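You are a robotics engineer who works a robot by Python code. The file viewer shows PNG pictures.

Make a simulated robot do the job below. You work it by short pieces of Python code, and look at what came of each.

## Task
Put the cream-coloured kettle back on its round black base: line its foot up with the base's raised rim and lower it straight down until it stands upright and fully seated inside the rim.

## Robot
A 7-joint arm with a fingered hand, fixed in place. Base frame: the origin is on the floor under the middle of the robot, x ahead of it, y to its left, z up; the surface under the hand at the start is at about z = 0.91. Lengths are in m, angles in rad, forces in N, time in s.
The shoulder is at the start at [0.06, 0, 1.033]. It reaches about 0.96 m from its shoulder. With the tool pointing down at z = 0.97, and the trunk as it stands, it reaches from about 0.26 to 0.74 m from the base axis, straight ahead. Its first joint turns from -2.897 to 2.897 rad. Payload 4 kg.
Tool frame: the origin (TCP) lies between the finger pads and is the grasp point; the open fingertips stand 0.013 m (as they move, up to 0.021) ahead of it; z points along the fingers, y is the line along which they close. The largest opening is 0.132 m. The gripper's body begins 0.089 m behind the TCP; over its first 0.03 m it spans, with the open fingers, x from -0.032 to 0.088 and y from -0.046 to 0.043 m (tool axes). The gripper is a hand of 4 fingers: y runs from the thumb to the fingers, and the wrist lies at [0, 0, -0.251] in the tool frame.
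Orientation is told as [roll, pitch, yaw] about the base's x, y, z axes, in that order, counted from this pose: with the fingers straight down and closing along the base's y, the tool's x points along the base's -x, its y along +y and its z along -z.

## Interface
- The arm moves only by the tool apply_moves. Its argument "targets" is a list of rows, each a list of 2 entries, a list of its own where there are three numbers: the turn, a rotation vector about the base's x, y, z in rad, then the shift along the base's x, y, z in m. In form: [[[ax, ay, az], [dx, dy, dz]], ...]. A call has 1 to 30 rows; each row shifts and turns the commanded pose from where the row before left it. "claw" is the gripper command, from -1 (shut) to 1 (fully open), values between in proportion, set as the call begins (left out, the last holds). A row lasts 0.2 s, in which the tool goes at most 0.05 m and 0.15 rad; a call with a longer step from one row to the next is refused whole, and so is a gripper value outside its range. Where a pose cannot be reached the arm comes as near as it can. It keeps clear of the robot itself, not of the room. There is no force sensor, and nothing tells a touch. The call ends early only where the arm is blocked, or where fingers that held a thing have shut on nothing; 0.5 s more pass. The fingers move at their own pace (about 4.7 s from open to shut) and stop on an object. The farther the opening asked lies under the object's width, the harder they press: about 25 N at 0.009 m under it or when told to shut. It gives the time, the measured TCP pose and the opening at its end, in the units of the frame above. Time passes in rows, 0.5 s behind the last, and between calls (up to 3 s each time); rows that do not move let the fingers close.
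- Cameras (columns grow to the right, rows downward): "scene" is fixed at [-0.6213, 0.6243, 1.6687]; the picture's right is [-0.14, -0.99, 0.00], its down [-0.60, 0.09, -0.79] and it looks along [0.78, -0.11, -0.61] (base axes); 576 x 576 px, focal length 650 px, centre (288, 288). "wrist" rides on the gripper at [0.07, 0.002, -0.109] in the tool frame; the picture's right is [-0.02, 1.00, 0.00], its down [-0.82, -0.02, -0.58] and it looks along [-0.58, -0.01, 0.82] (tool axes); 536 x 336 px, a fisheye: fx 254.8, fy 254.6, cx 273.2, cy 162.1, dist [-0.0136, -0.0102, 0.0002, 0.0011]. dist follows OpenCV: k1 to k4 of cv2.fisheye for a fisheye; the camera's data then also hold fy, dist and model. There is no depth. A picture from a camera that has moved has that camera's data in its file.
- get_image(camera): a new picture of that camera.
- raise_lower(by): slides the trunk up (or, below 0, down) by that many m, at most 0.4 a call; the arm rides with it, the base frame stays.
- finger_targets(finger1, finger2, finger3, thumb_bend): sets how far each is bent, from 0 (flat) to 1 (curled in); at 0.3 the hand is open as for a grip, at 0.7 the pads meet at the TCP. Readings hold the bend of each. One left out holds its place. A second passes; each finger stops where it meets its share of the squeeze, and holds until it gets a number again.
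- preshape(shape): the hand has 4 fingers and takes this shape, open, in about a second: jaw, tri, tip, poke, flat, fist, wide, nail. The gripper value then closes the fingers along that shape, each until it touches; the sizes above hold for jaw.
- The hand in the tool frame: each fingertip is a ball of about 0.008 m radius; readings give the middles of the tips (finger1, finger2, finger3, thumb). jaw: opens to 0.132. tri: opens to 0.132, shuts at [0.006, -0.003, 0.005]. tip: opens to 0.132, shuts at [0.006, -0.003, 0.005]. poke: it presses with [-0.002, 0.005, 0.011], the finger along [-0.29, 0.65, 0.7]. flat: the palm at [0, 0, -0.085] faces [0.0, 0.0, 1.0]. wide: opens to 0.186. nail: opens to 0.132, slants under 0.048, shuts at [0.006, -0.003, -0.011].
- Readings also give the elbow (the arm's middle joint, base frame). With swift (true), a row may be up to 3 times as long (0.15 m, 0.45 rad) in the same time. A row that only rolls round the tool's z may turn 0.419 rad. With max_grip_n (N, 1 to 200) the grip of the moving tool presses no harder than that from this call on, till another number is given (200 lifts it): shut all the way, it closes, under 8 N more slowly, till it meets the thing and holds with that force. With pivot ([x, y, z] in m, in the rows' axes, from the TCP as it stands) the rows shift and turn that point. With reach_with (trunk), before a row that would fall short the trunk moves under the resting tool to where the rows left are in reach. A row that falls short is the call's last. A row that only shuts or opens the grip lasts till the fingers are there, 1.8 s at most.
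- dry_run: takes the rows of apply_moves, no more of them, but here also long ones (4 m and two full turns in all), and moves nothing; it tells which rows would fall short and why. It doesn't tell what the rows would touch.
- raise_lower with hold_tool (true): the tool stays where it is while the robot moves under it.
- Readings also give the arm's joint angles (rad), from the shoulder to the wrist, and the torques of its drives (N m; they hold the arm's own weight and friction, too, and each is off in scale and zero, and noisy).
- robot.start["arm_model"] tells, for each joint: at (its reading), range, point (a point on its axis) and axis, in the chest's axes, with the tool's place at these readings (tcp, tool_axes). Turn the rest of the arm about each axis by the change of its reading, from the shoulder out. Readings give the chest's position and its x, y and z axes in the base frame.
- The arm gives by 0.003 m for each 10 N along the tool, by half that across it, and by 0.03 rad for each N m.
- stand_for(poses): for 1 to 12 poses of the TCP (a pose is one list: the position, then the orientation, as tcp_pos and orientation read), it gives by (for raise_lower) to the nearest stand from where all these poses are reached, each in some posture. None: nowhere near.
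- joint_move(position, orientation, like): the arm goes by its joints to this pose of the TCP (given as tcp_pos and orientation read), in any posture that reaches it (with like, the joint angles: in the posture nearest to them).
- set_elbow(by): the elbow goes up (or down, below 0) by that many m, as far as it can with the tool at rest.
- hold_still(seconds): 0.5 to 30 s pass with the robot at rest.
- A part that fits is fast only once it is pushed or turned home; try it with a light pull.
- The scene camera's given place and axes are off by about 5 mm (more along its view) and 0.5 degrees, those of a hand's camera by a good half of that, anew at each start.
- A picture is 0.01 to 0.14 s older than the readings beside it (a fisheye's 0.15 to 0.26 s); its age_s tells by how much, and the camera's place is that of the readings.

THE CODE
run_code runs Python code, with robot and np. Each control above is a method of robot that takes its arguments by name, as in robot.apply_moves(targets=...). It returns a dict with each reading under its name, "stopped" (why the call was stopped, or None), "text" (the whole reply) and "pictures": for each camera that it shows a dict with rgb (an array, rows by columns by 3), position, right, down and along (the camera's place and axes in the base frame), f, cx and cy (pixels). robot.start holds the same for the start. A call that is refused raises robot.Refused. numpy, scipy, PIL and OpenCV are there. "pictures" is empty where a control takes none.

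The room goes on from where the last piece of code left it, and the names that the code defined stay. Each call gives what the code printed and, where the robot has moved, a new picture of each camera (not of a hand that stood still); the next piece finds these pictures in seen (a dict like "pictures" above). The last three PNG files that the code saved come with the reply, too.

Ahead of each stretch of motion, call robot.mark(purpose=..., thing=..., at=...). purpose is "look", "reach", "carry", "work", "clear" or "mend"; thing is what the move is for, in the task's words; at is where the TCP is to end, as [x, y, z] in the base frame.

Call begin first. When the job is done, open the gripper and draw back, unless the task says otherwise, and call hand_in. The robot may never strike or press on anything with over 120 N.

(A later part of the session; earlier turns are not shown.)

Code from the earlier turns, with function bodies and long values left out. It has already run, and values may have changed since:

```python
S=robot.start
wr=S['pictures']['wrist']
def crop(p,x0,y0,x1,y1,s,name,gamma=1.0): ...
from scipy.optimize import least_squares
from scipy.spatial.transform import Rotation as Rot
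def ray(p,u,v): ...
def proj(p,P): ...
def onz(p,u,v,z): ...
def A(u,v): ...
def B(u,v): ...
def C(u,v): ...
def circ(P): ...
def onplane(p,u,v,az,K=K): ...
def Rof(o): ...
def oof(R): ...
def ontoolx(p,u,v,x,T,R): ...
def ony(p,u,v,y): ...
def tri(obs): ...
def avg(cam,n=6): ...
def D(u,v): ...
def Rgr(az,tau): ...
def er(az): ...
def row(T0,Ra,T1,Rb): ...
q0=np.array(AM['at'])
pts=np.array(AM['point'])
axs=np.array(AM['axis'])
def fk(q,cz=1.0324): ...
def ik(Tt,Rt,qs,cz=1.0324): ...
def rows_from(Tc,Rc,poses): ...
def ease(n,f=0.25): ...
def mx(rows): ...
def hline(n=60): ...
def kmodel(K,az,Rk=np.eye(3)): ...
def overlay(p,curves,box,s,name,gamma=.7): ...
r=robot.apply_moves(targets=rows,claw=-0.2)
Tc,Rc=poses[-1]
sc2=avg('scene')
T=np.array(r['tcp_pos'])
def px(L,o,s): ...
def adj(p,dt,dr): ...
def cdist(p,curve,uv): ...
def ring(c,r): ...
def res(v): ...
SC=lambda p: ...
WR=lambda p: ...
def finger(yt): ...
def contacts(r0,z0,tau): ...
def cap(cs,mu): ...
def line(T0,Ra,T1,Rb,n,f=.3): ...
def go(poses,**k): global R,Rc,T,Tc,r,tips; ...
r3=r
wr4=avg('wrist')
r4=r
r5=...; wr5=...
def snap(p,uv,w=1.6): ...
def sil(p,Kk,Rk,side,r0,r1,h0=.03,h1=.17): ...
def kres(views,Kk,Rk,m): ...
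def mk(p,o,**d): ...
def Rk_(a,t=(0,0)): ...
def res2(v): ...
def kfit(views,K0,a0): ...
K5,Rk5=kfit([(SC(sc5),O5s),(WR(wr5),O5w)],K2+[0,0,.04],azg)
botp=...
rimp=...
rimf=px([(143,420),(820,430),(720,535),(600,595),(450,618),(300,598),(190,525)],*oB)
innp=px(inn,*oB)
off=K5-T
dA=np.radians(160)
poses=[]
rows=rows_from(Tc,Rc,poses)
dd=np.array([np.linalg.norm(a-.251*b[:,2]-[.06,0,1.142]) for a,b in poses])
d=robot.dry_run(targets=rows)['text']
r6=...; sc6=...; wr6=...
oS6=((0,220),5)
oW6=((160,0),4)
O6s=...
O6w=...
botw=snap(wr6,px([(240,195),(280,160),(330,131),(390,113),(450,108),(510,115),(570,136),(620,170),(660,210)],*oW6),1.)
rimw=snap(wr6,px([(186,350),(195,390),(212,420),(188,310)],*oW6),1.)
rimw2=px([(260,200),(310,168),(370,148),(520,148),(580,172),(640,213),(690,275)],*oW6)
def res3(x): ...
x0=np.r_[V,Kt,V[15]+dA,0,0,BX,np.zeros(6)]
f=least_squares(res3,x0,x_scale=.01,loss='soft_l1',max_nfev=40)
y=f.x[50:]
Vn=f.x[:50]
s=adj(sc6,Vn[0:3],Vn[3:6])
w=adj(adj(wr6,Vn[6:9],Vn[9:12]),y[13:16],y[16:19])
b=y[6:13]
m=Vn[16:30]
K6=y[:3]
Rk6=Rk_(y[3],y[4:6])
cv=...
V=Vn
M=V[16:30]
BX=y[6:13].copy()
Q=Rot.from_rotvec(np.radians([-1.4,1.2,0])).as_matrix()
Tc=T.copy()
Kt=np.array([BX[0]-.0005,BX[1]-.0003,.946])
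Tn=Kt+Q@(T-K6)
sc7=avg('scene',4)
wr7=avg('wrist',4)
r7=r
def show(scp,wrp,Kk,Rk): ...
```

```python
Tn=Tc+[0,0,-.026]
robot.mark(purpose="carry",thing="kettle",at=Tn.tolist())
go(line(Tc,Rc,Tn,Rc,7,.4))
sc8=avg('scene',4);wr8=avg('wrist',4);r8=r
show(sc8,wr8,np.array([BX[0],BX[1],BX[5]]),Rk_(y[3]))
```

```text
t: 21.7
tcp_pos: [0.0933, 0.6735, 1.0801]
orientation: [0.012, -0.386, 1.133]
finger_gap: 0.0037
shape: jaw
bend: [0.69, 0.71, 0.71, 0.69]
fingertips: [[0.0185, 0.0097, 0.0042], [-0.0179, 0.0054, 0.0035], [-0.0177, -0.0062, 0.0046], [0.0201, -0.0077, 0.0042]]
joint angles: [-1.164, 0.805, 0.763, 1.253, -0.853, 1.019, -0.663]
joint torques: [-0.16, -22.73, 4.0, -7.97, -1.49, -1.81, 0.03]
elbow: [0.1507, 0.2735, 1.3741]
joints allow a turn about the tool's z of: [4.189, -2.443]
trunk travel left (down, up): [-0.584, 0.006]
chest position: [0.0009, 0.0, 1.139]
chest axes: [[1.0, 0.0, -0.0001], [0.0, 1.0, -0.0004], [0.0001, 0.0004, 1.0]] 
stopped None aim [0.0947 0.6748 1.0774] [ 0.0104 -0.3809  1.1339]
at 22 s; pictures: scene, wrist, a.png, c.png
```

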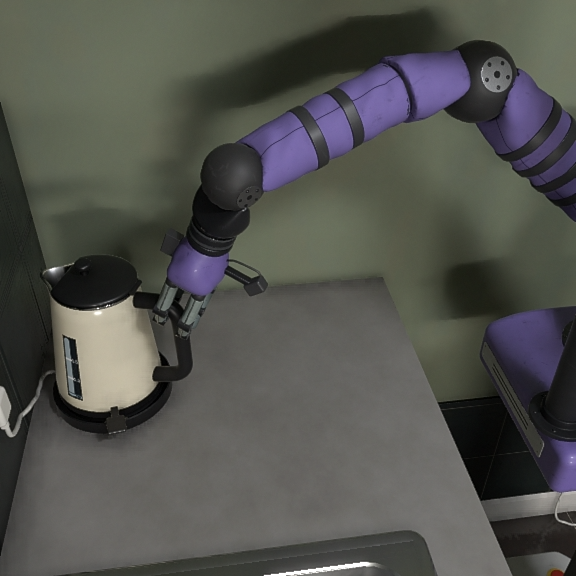

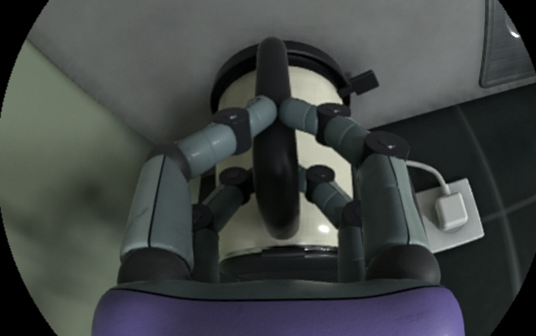

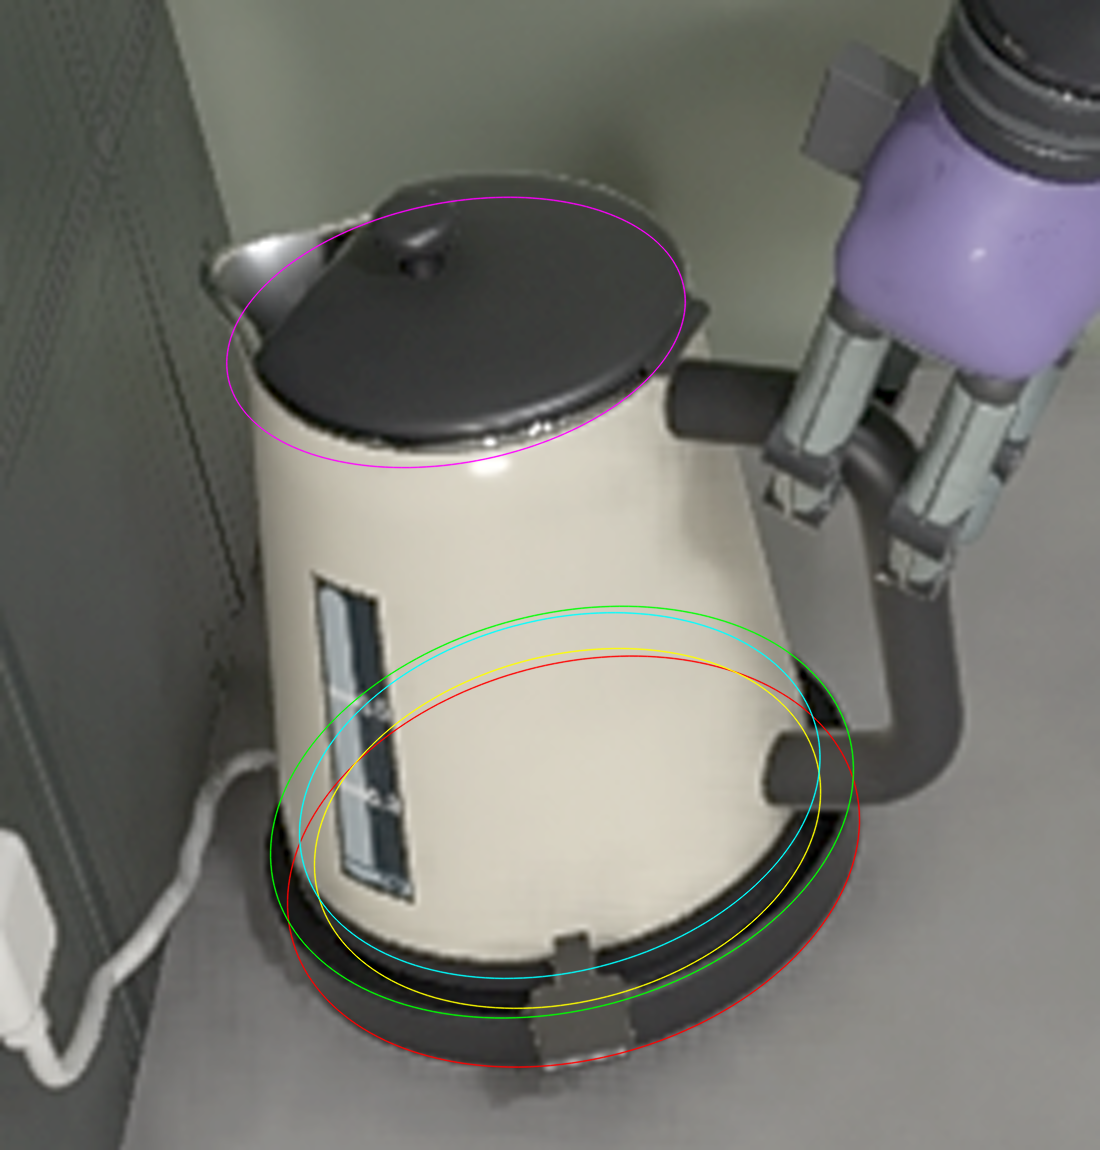

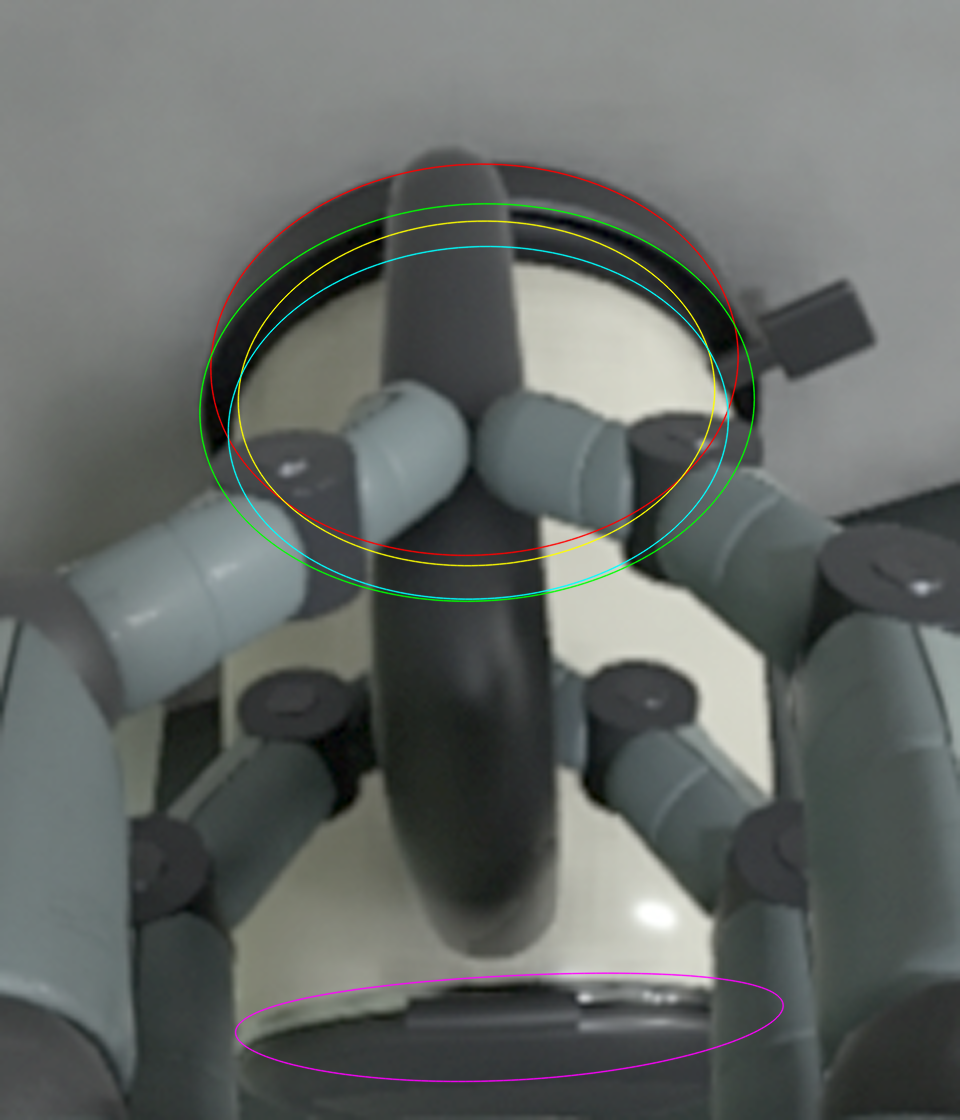

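```python
O8s=mk(sc8,oS6,band=[(325,897),(365,930),(425,953),(485,962),(535,961),(630,940),(700,906),(760,858)],lid=[(285,410),(340,440),(410,451),(580,418),(635,384),(490,171),(570,180),(635,208),(675,252)],sm_=[(258,480),(270,620),(281,730)],sp_=[(735,470),(762,570),(788,660)],knob=[(416,229)])
O8w=mk(wr8,oW6,band=[(258,352),(300,312),(340,288),(375,274),(530,260),(580,272),(630,295),(680,333)],sp_=[(221,680),(223,720)],sm_=[(764,690),(768,760)],lev=[(846,279)])
K8,Rk8=kfit([(SC(sc8),O8s),(WR(wr8),O8w)],Kt-[0,0,.02],y[3])
O7s=mk(sc7,oS6,band=[(310,858),(350,891),(410,914),(470,922),(530,920),(625,896),(700,860),(770,805)],lid=[(260,360),(315,389),(385,399),(570,360),(620,330),(480,122),(550,128),(620,157),(660,200)],sm_=[(236,420),(253,560),(270,700)],sp_=[(727,410),(762,520),(796,630)],knob=[(390,176)])
O7w=mk(wr7,oW6,band=[(258,346),(300,305),(340,280),(375,266),(530,252),(580,263),(630,285),(680,322)],sp_=[(220,680),(221,720)],sm_=[(765,690),(768,760)],lev=[(847,271)])
K7,Rk7=kfit([(SC(sc7),O7s),(WR(wr7),O7w)],Kt,y[3])
crop(sc8,40,340,190,445,7,'a.png',.4);crop(wr8,195,25,385,135,6,'c.png',.4);crop(sc2,40,335,190,440,7,'b.png',.4)
```

```text
kettle [0.1417 0.7911 0.9282] az 242.6473826081245 tilt xy [ 1.3857 -1.026 ] res [-1.2 -0.7  0.8  0.5  1.2  1.4  1.9  2.   2.8  1.5 -0.1  0.3  0.7 -1.  -0.3  0.6  1.6 -1.   0.2 -0.7  4.8  6.6  3.7 -0.6 -1.8 -1.9 -2.5 -3.4 -4.3 -1.6  0.8  0.2 -0.7  1.3  0.   1.4  1.4  1.4 -0.5]
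kettle [0.1425 0.7905 0.9443] az 242.43979286513155 tilt xy [ 0.5615 -0.4038] res [-0.5 -5.  -0.   0.1  1.1  0.4  0.3 -0.1  1.7  0.6 -0.2 -0.2  0.5 -1.1 -0.7  0.7  2.6 -0.7 -0.7  0.1 -0.1  0.8  1.   1.5 -2.2  0.  -0.4 -0.9 -3.1  1.   0.3  0.  -1.  -0.5 -0.8  1.6  0.7  1.  -0.6]
at 22 s; pictures: a.png, c.png, b.png
```

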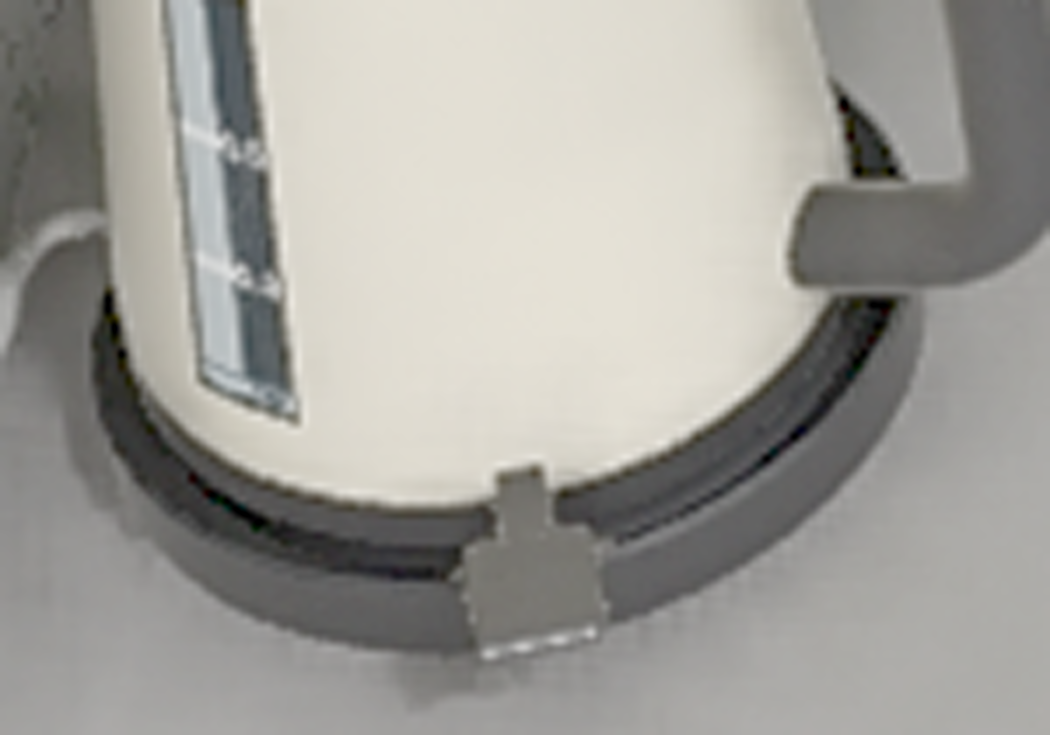

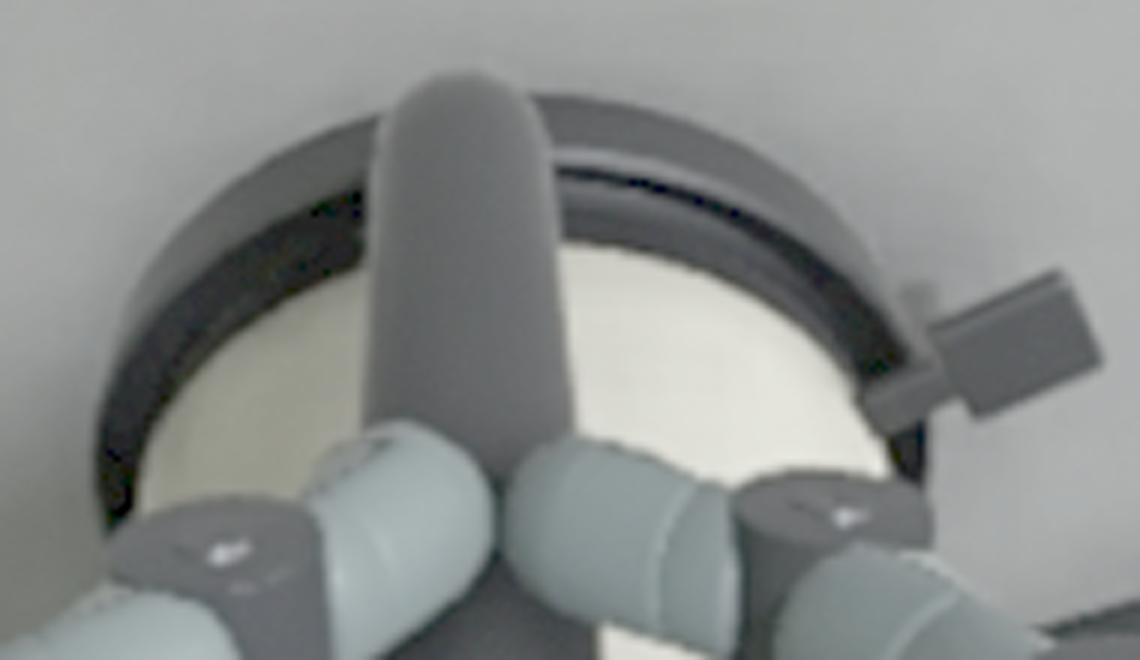

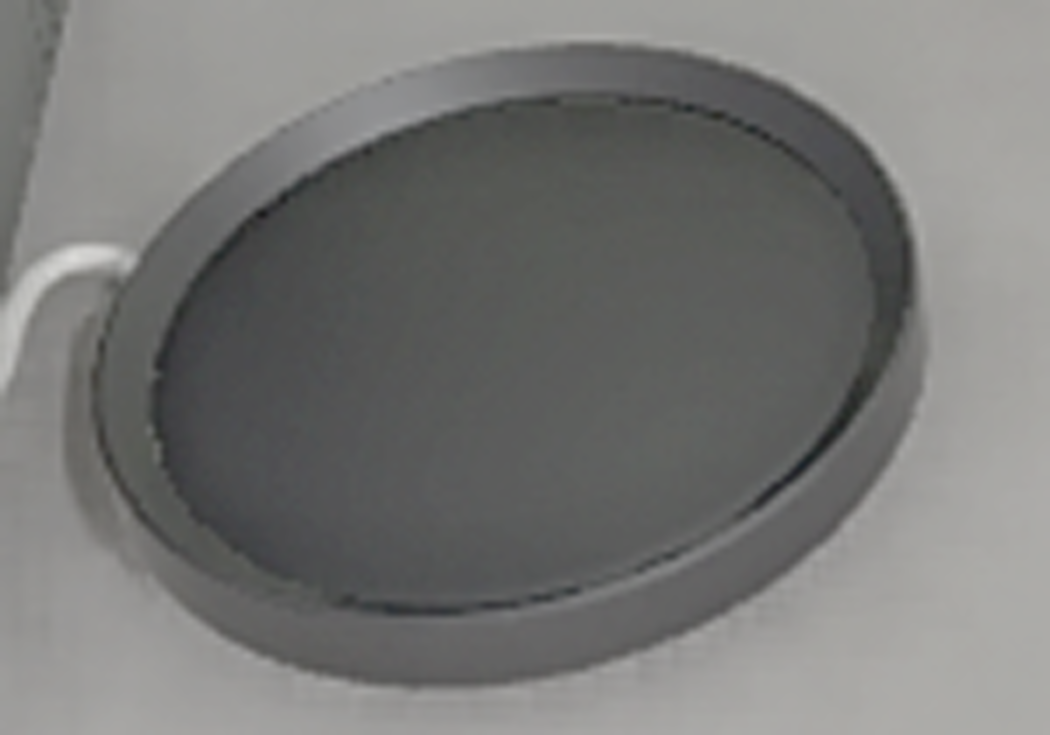

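```python
def jac(q,cz):
    Rr=np.eye(3);t=np.zeros(3);P=[];W=[]
    for i in range(7):
        P.append(Rr@pts[i]+t+[0,0,cz]);W.append(Rr@axs[i])
        Ri=Rot.from_rotvec(axs[i]/np.linalg.norm(axs[i])*(q[i]-q0[i])).as_matrix();t=t+Rr@(pts[i]-Ri@pts[i]);Rr=Rr@Ri
    return np.array(P),np.array(W)
def Jf(rr,p):
    P,W=jac(rr['joint angles'],rr['chest position'][2]);return np.cross(W,p-P)
sg=np.array([.4,.5,.3,.3,.12,.12,.05])
dt=np.array(r8['joint torques'])-np.array(r7['joint torques'])
for a in range(0,360,30):
    p=np.array([.141,.79,.923])+.077*er(np.radians(a));J=Jf(r8,p)
    F,rs_,_,_=np.linalg.lstsq(-J/sg[:,None],dt/sg,rcond=None);print(a,F.round(1),rs_.round(1))
dt5=np.array(r5['joint torques'])-np.array(r3['joint torques']);J=Jf(r5,K5+[0,0,.09]);print('weight',np.linalg.lstsq(-J/sg[:,None],dt5/sg,rcond=None)[:2])
for nm,w_,rr in (('4',wr4,r4),('5',wr5,r5),('6',wr6,r6),('7',wr7,r7),('8',wr8,r8)):
    Mw=np.c_[w_['right'],w_['down'],w_['along']];M0=Rof(S['orientation']).T@np.c_[wr['right'],wr['down'],wr['along']];Rt=Mw@M0.T
    print(nm,w_['position']-Rt@(Rof(S['orientation']).T@(wr['position']-S['tcp_pos'])),oof(Rt),rr['tcp_pos'],rr['orientation'],fk(rr['joint angles'],rr['chest position'][2])[0])
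```

```text
0 [-2.  -3.3 10.2] [37.4]
30 [-1.7 -3.9 10.1] [30.4]
60 [-1.3 -4.5 10.1] [24.]
90 [-0.8 -5.  10.3] [21.2]
120 [-0.3 -5.2 10.7] [21.]
150 [ 0.3 -4.9 11.1] [20.8]
180 [ 0.6 -4.1 11.4] [17.6]
210 [ 0.5 -3.  11.6] [10.5]
240 [-0.1 -2.  11.5] [5.5]
270 [-0.9 -1.7 11.3] [12.4]
300 [-1.6 -2.  10.9] [27.9]
330 [-1.9 -2.6 10.5] [38.1]
weight (array([ -0.4511,  -1.4039, -13.3625]), array([17.7634]))
4 [0.1809 0.533  1.069 ] [-0.0011 -0.3319 -1.6542] [0.1832, 0.5306, 1.0679] [0.001, -0.332, -1.653] [0.1811 0.5312 1.0684]
5 [0.1814 0.5313 1.1099] [-0.0069 -0.3747 -1.6548] [0.183, 0.53, 1.11] [-0.009, -0.375, -1.654] [0.1813 0.5293 1.11  ]
6 [0.0838 0.6778 1.1125] [-0.0056 -0.4032  1.1415] [0.0824, 0.6778, 1.1116] [-0.008, -0.403, 1.141] [0.0808 0.6764 1.1123]
7 [0.0967 0.6755 1.1023] [ 0.0098 -0.38    1.1337] [0.0952, 0.6761, 1.103] [0.007, -0.379, 1.136] [0.0935 0.6737 1.1041]
8 [0.095  0.6733 1.0819] [ 0.0124 -0.3869  1.1341] [0.0933, 0.6735, 1.0801] [0.012, -0.386, 1.133] [0.0942 0.6733 1.0821]
at 22 s; pictures: none, as the robot has not moved
```

```python
e=er(np.radians(238));piv=np.array([BX[0],BX[1],.922])+.077*e
Q=Rot.from_rotvec(np.cross([0,0,1.],-e)*.047).as_matrix()
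Tn=piv+Q@(Tc-piv)+.0025*e+[0,0,-.001];print(Tn-Tc,oof(Q@Rc))
robot.mark(purpose="carry",thing="kettle",at=Tn.tolist())
go(line(Tc,Rc,Tn,Q@Rc,4))
sc9=avg('scene',4);wr9=avg('wrist',4);r9=r
show(sc9,wr9,np.array([BX[0],BX[1],BX[5]]),Rk_(y[3]));crop(sc9,40,340,190,445,7,'b.png',.4)
```

```text
[0.0026 0.0041 0.0009] [ 0.0164 -0.3342  1.1318]
t: 22.9
tcp_pos: [0.0966, 0.6794, 1.081]
orientation: [0.016, -0.357, 1.137]
finger_gap: 0.0033
shape: jaw
bend: [0.71, 0.72, 0.71, 0.71]
fingertips: [[0.0186, 0.0072, 0.0026], [-0.0186, 0.0028, 0.0037], [-0.0177, -0.0062, 0.0046], [0.0216, -0.0009, 0.0011]]
joint angles: [-1.169, 0.838, 0.773, 1.183, -0.829, 1.066, -0.716]
joint torques: [0.27, -22.41, 3.54, -6.9, -0.99, -0.87, 0.03]
elbow: [0.1522, 0.2802, 1.3657]
joints allow a turn about the tool's z of: [4.363, -2.443]
trunk travel left (down, up): [-0.584, 0.006]
chest position: [0.0009, 0.0001, 1.139]
chest axes: [[1.0, 0.0, -0.0001], [0.0, 1.0, -0.0005], [0.0001, 0.0005, 1.0]] 
stopped None aim [0.0972 0.6789 1.0783] [ 0.0164 -0.3342  1.1318]
at 23 s; pictures: scene, wrist, a.png, c.png, b.png
```

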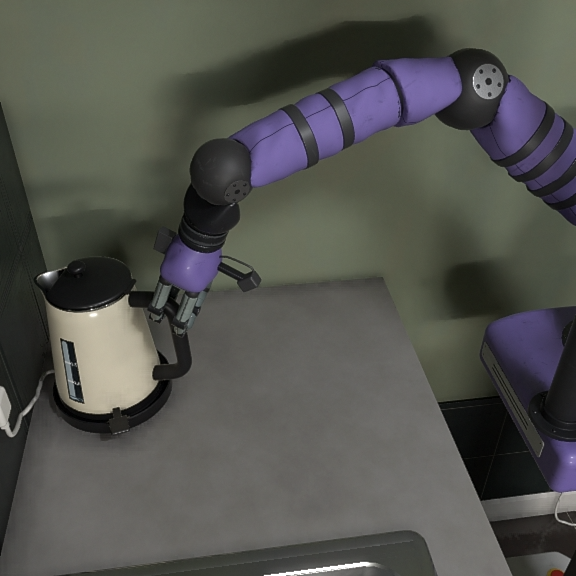

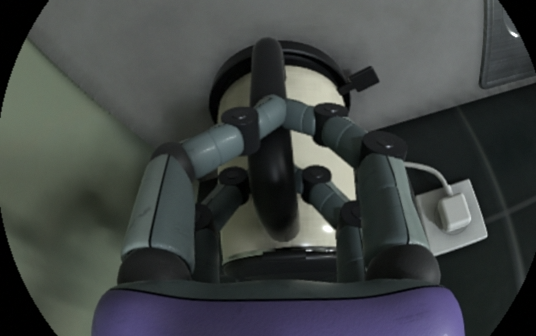

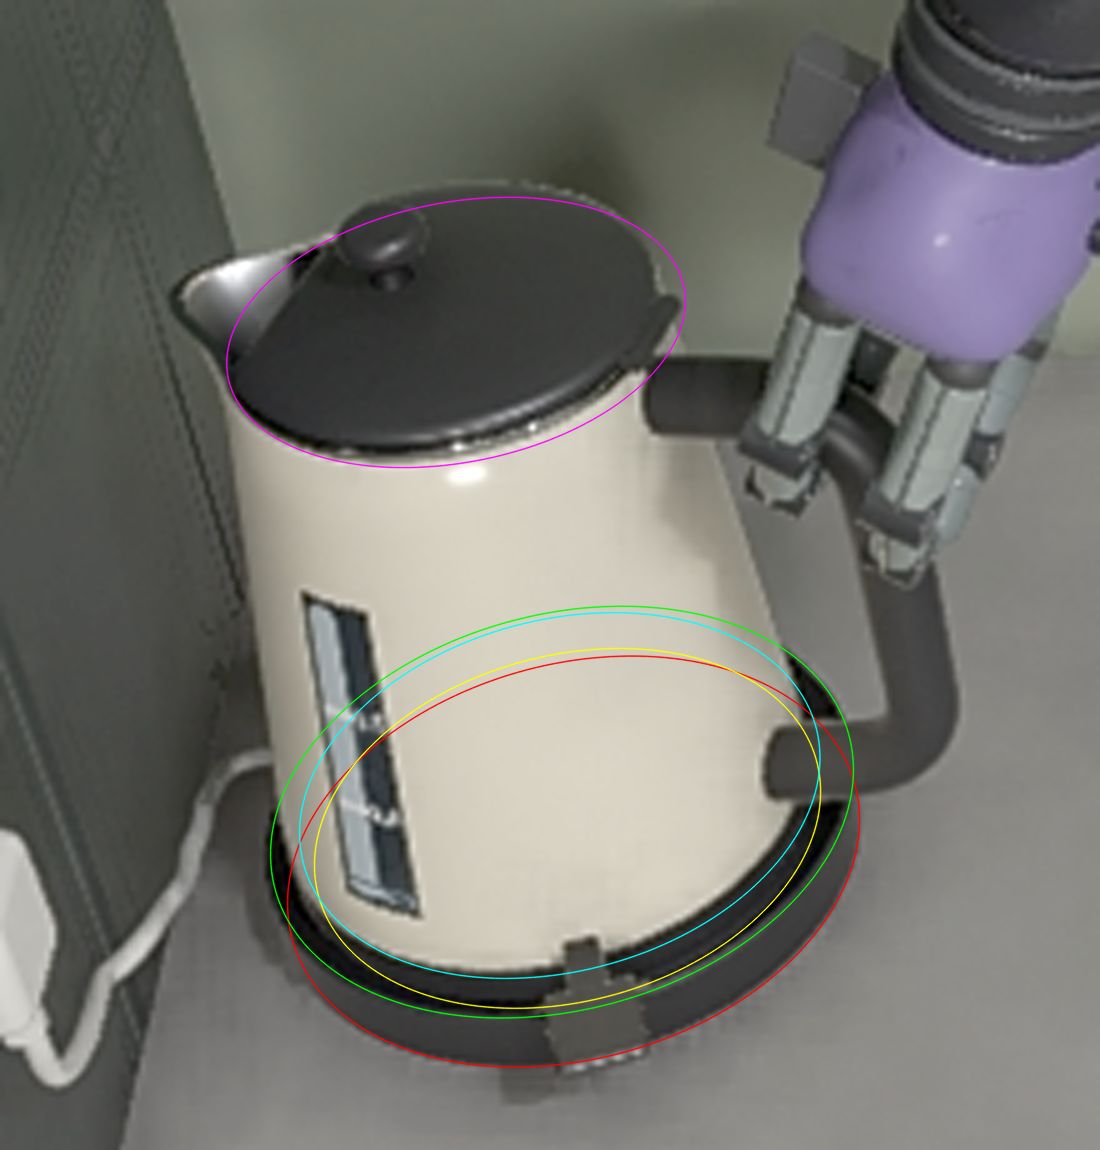

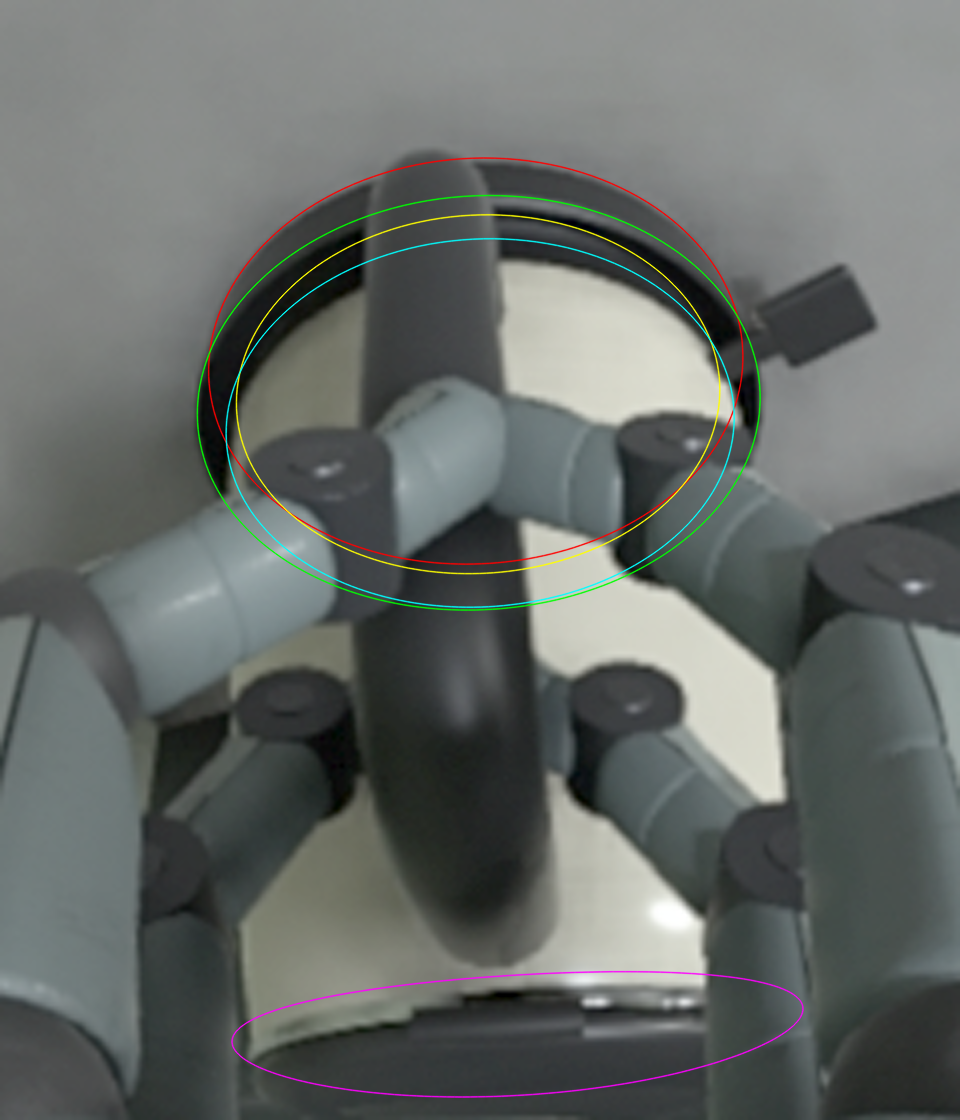

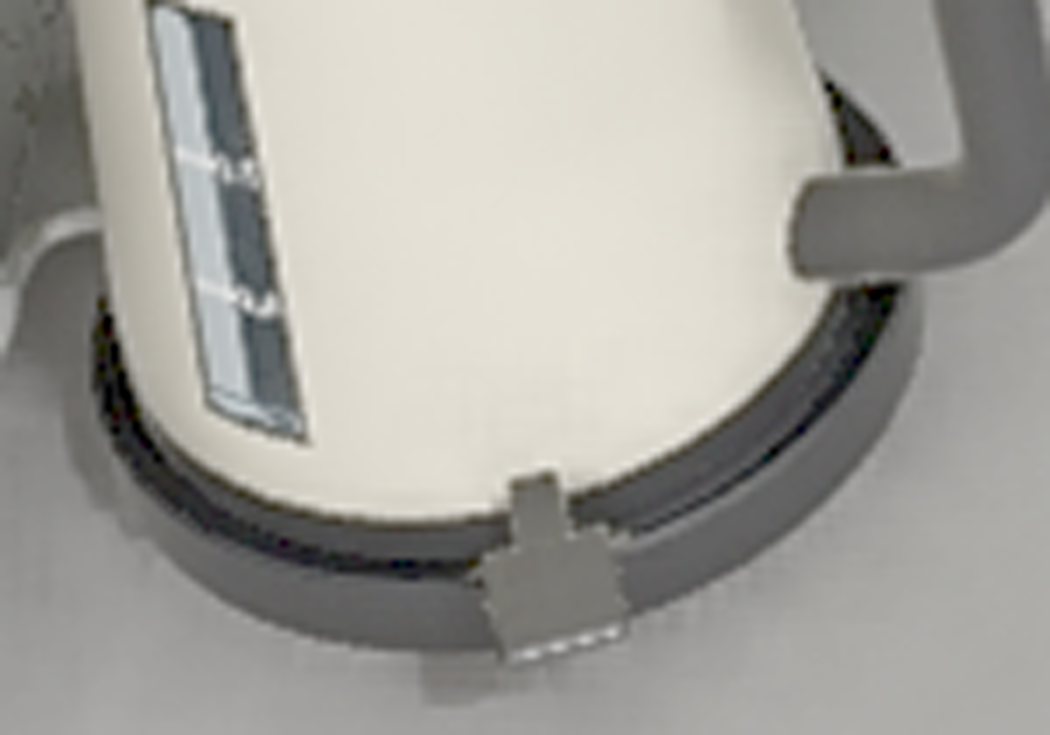

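```python
O9s=mk(sc9,oS6,band=[(325,908),(365,940),(425,963),(485,970),(535,968),(630,944),(700,907),(760,855)],lid=[(260,421),(315,449),(385,459),(555,420),(610,383),(460,179),(540,183),(605,208),(648,252)],sm_=[(238,480),(256,620),(272,730)],sp_=[(722,470),(754,570),(783,660)],knob=[(383,238)])
O9w=mk(wr9,oW6,band=[(258,358),(300,313),(345,283),(520,257),(580,268),(630,288),(680,324)],sp_=[(229,690)],sm_=[(776,690),(782,760)],lev=[(844,263)])
K9,Rk9=kfit([(SC(sc9),O9s),(WR(wr9),O9w)],Kt-[0,0,.02],y[3])
kfit([(SC(sc9),O9s)],Kt-[0,0,.02],y[3]);print(BX)
print(np.array([onz(SC(sc9),*p,.9214+M[2]) for p in O9s['band']])[:,:2]-BX[:2])
```

```text
kettle [0.142  0.7931 0.9247] az 245.13474129290503 tilt xy [-0.3516 -0.6108] res [-0.9 -0.5 -0.2 -0.5  0.6 -0.3  0.1  0.1  1.9  0.4 -0.6  0.6  1.8 -3.  -2.1 -1.3  1.8 -1.1 -0.6 -0.  -0.2  0.9  1.1  0.3 -1.1 -0.6 -2.9 -2.5 -0.6  2.2  0.9 -0.3  0.6  1.1  0.5  1.2 -0.7]
kettle [0.1413 0.7935 0.925 ] az 257.30491786843896 tilt xy [-0.0731 -0.2556] res [-0.3 -0.1 -0.1 -0.5  0.5 -0.5  0.  -0.   0.7 -0.8 -1.6  0.1  1.6 -2.8 -1.9 -0.9  2.4 -0.5 -0.7 -0.6  0.1  0.7  0.5 -0.2 -0.2]
[0.1401 0.7899 0.0885 0.9302 0.089  0.9214 0.0798]
[[-0.0434  0.0679]
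 [-0.0576  0.0541]
 [-0.0687  0.0356]
 [-0.0743  0.018 ]
 [-0.0747  0.0037]
 [-0.0704 -0.0236]
 [-0.0588 -0.0438]
 [-0.0401 -0.0614]]
at 23 s; pictures: none, as the robot has not moved
```

```python
Tr=Tc+.085*er(np.radians(245))+[0,0,.10]
robot.mark(purpose="clear",thing="kettle",at=Tr.tolist())
go([(Tc,Rc)],claw=-0.1)
sc10=avg('scene',6);wr10=avg('wrist',6);r10=r
show(sc10,wr10,np.array([BX[0],BX[1],BX[5]]),Rk_(y[3]));crop(sc10,40,340,190,445,7,'b.png',.4)
```

```text
t: 24.7
tcp_pos: [0.0975, 0.6832, 1.0782]
orientation: [0.018, -0.33, 1.128]
finger_gap: 0.0601
shape: jaw
bend: [0.52, 0.52, 0.52, 0.52]
fingertips: [[0.0182, 0.0371, 0.0058], [-0.0181, 0.0366, 0.005], [-0.0176, -0.0378, 0.0056], [0.0184, -0.0383, 0.0048]]
joint angles: [-1.183, 0.869, 0.775, 1.124, -0.813, 1.112, -0.74]
joint torques: [-0.73, -19.88, 3.49, -5.12, -0.18, -0.41, -0.01]
elbow: [0.1502, 0.2841, 1.3559]
joints allow a turn about the tool's z of: [4.363, -2.269]
trunk travel left (down, up): [-0.584, 0.006]
chest position: [0.0009, 0.0, 1.139]
chest axes: [[1.0, 0.0, -0.0001], [0.0, 1.0, -0.0003], [0.0001, 0.0003, 1.0]] 
stopped None aim [0.0972 0.6789 1.0783] [ 0.0164 -0.3342  1.1318]
at 25 s; pictures: scene, wrist, a.png, c.png, b.png
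```

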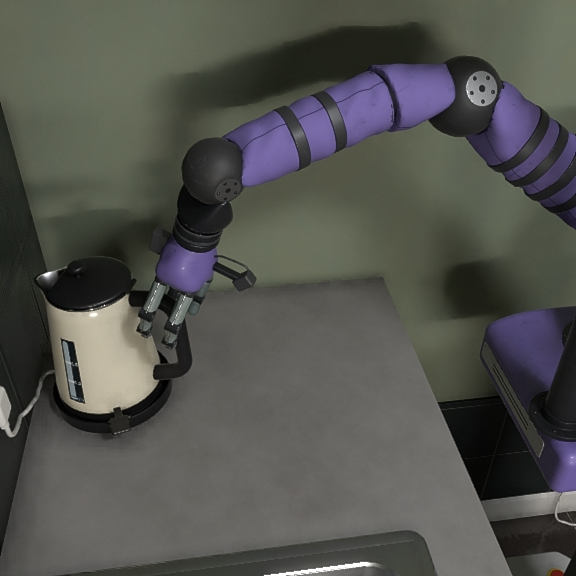

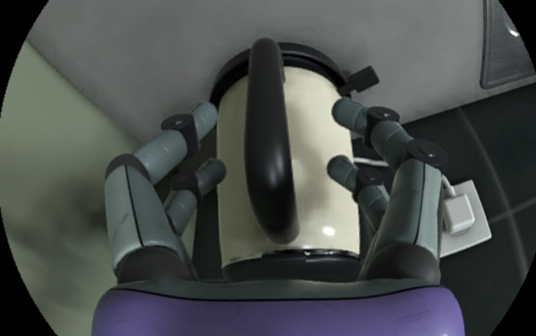

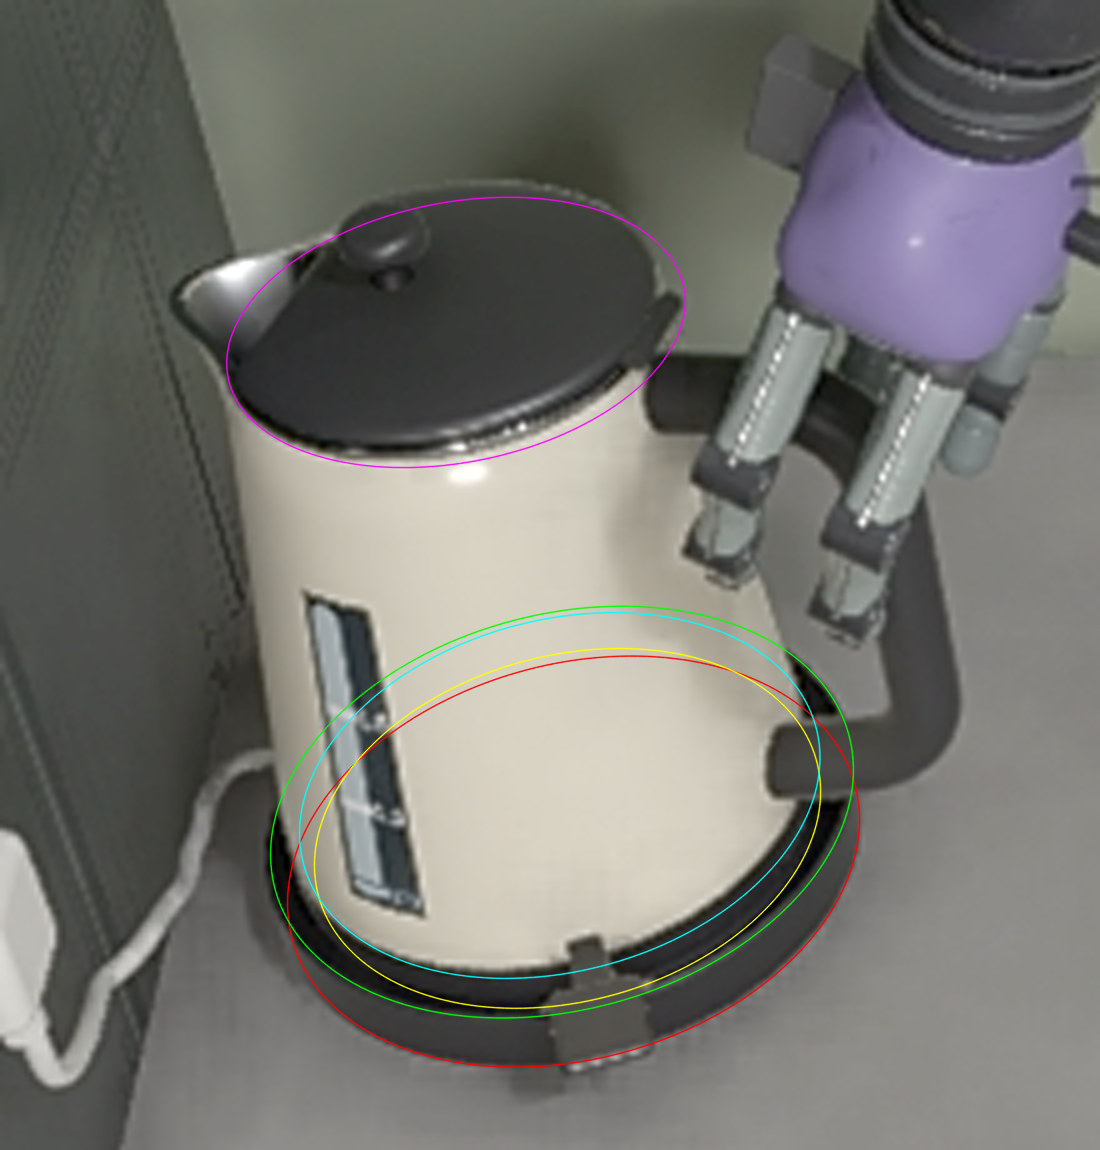

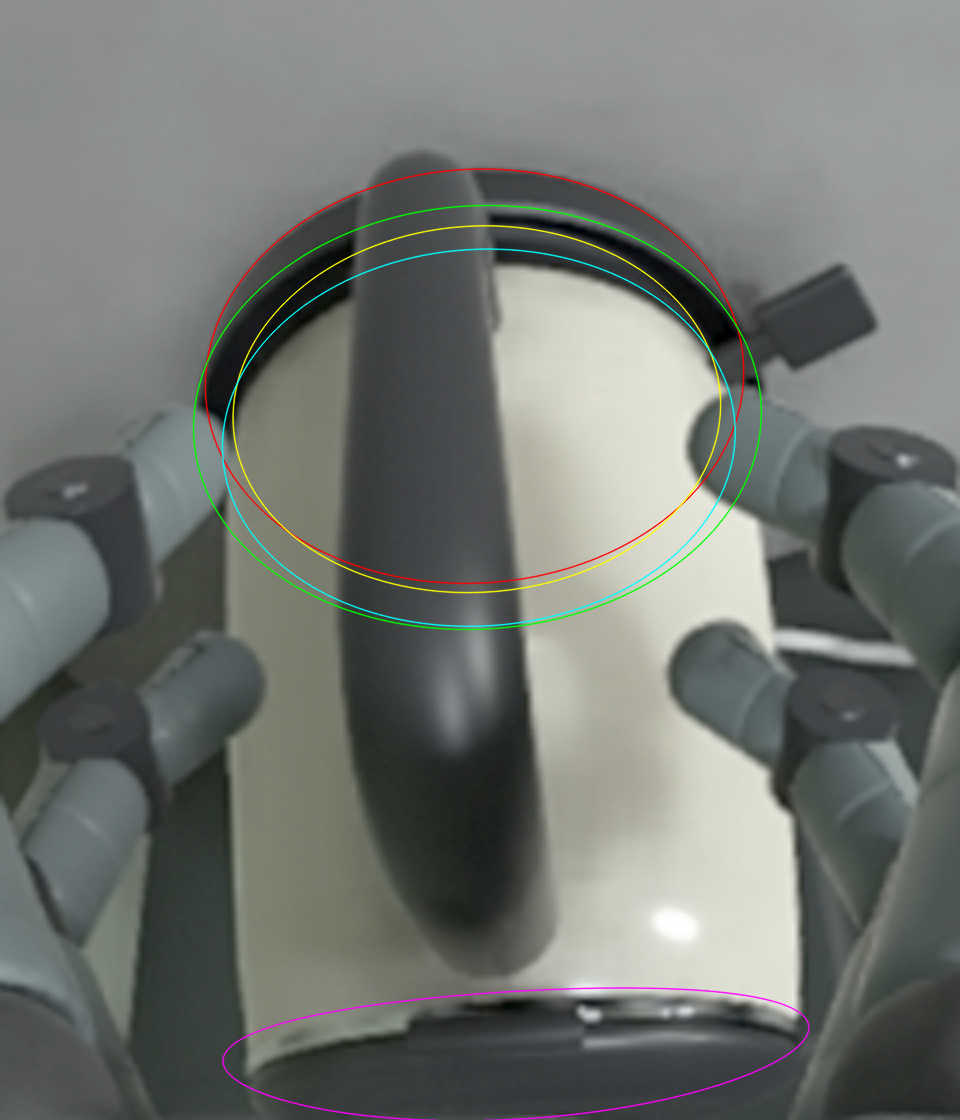

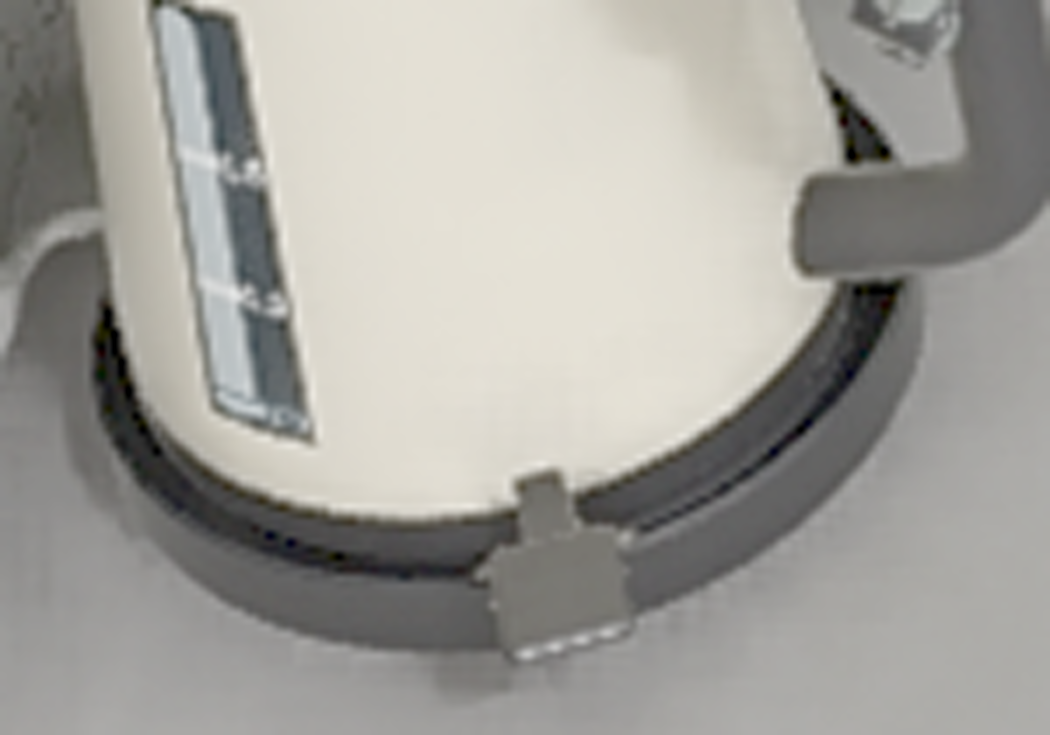

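```python
poses=line(Tc,Rc,Tr,Rc,7)
d=robot.dry_run(targets=rows_from(Tc,Rc,poses))['text'];print(d)
if d.startswith('every'):
    go(poses,claw=1)
    sc11=avg('scene',8);wr11=avg('wrist',8);r11=r
    crop(sc11,0,220,220,450,5,'a.png',.6);crop(wr11,200,20,360,220,6,'c.png',.5)
```

```text
every row is in reach
fingertips at the last pose, as now bent (base frame): [[0.022, 0.607, 1.17], [0.036, 0.638, 1.181], [0.104, 0.607, 1.18], [0.09, 0.576, 1.168]]
t: 26.5
tcp_pos: [0.0627, 0.6066, 1.1803]
orientation: [0.019, -0.331, 1.129]
finger_gap: 0.1321
shape: jaw
bend: [0.3, 0.3, 0.3, 0.3]
fingertips: [[0.0182, 0.0742, 0.0056], [-0.0179, 0.074, 0.0062], [-0.0176, -0.0745, 0.0052], [0.0178, -0.0744, 0.0059]]
joint angles: [-1.101, 0.59, 0.862, 1.319, -0.682, 1.19, -0.7]
joint torques: [-0.98, -15.07, 2.85, -6.07, -0.19, -0.25, -0.04]
elbow: [0.1387, 0.2139, 1.4334]
joints allow a turn about the tool's z of: [4.014, -2.443]
trunk travel left (down, up): [-0.584, 0.006]
chest position: [0.0009, -0.0001, 1.139]
chest axes: [[1.0, 0.0, -0.0001], [0.0, 1.0, -0.0002], [0.0001, 0.0002, 1.0]] 
stopped None aim [0.0613 0.6019 1.1783] [ 0.0164 -0.3342  1.1318]
at 26 s; pictures: scene, wrist, a.png, c.png
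```

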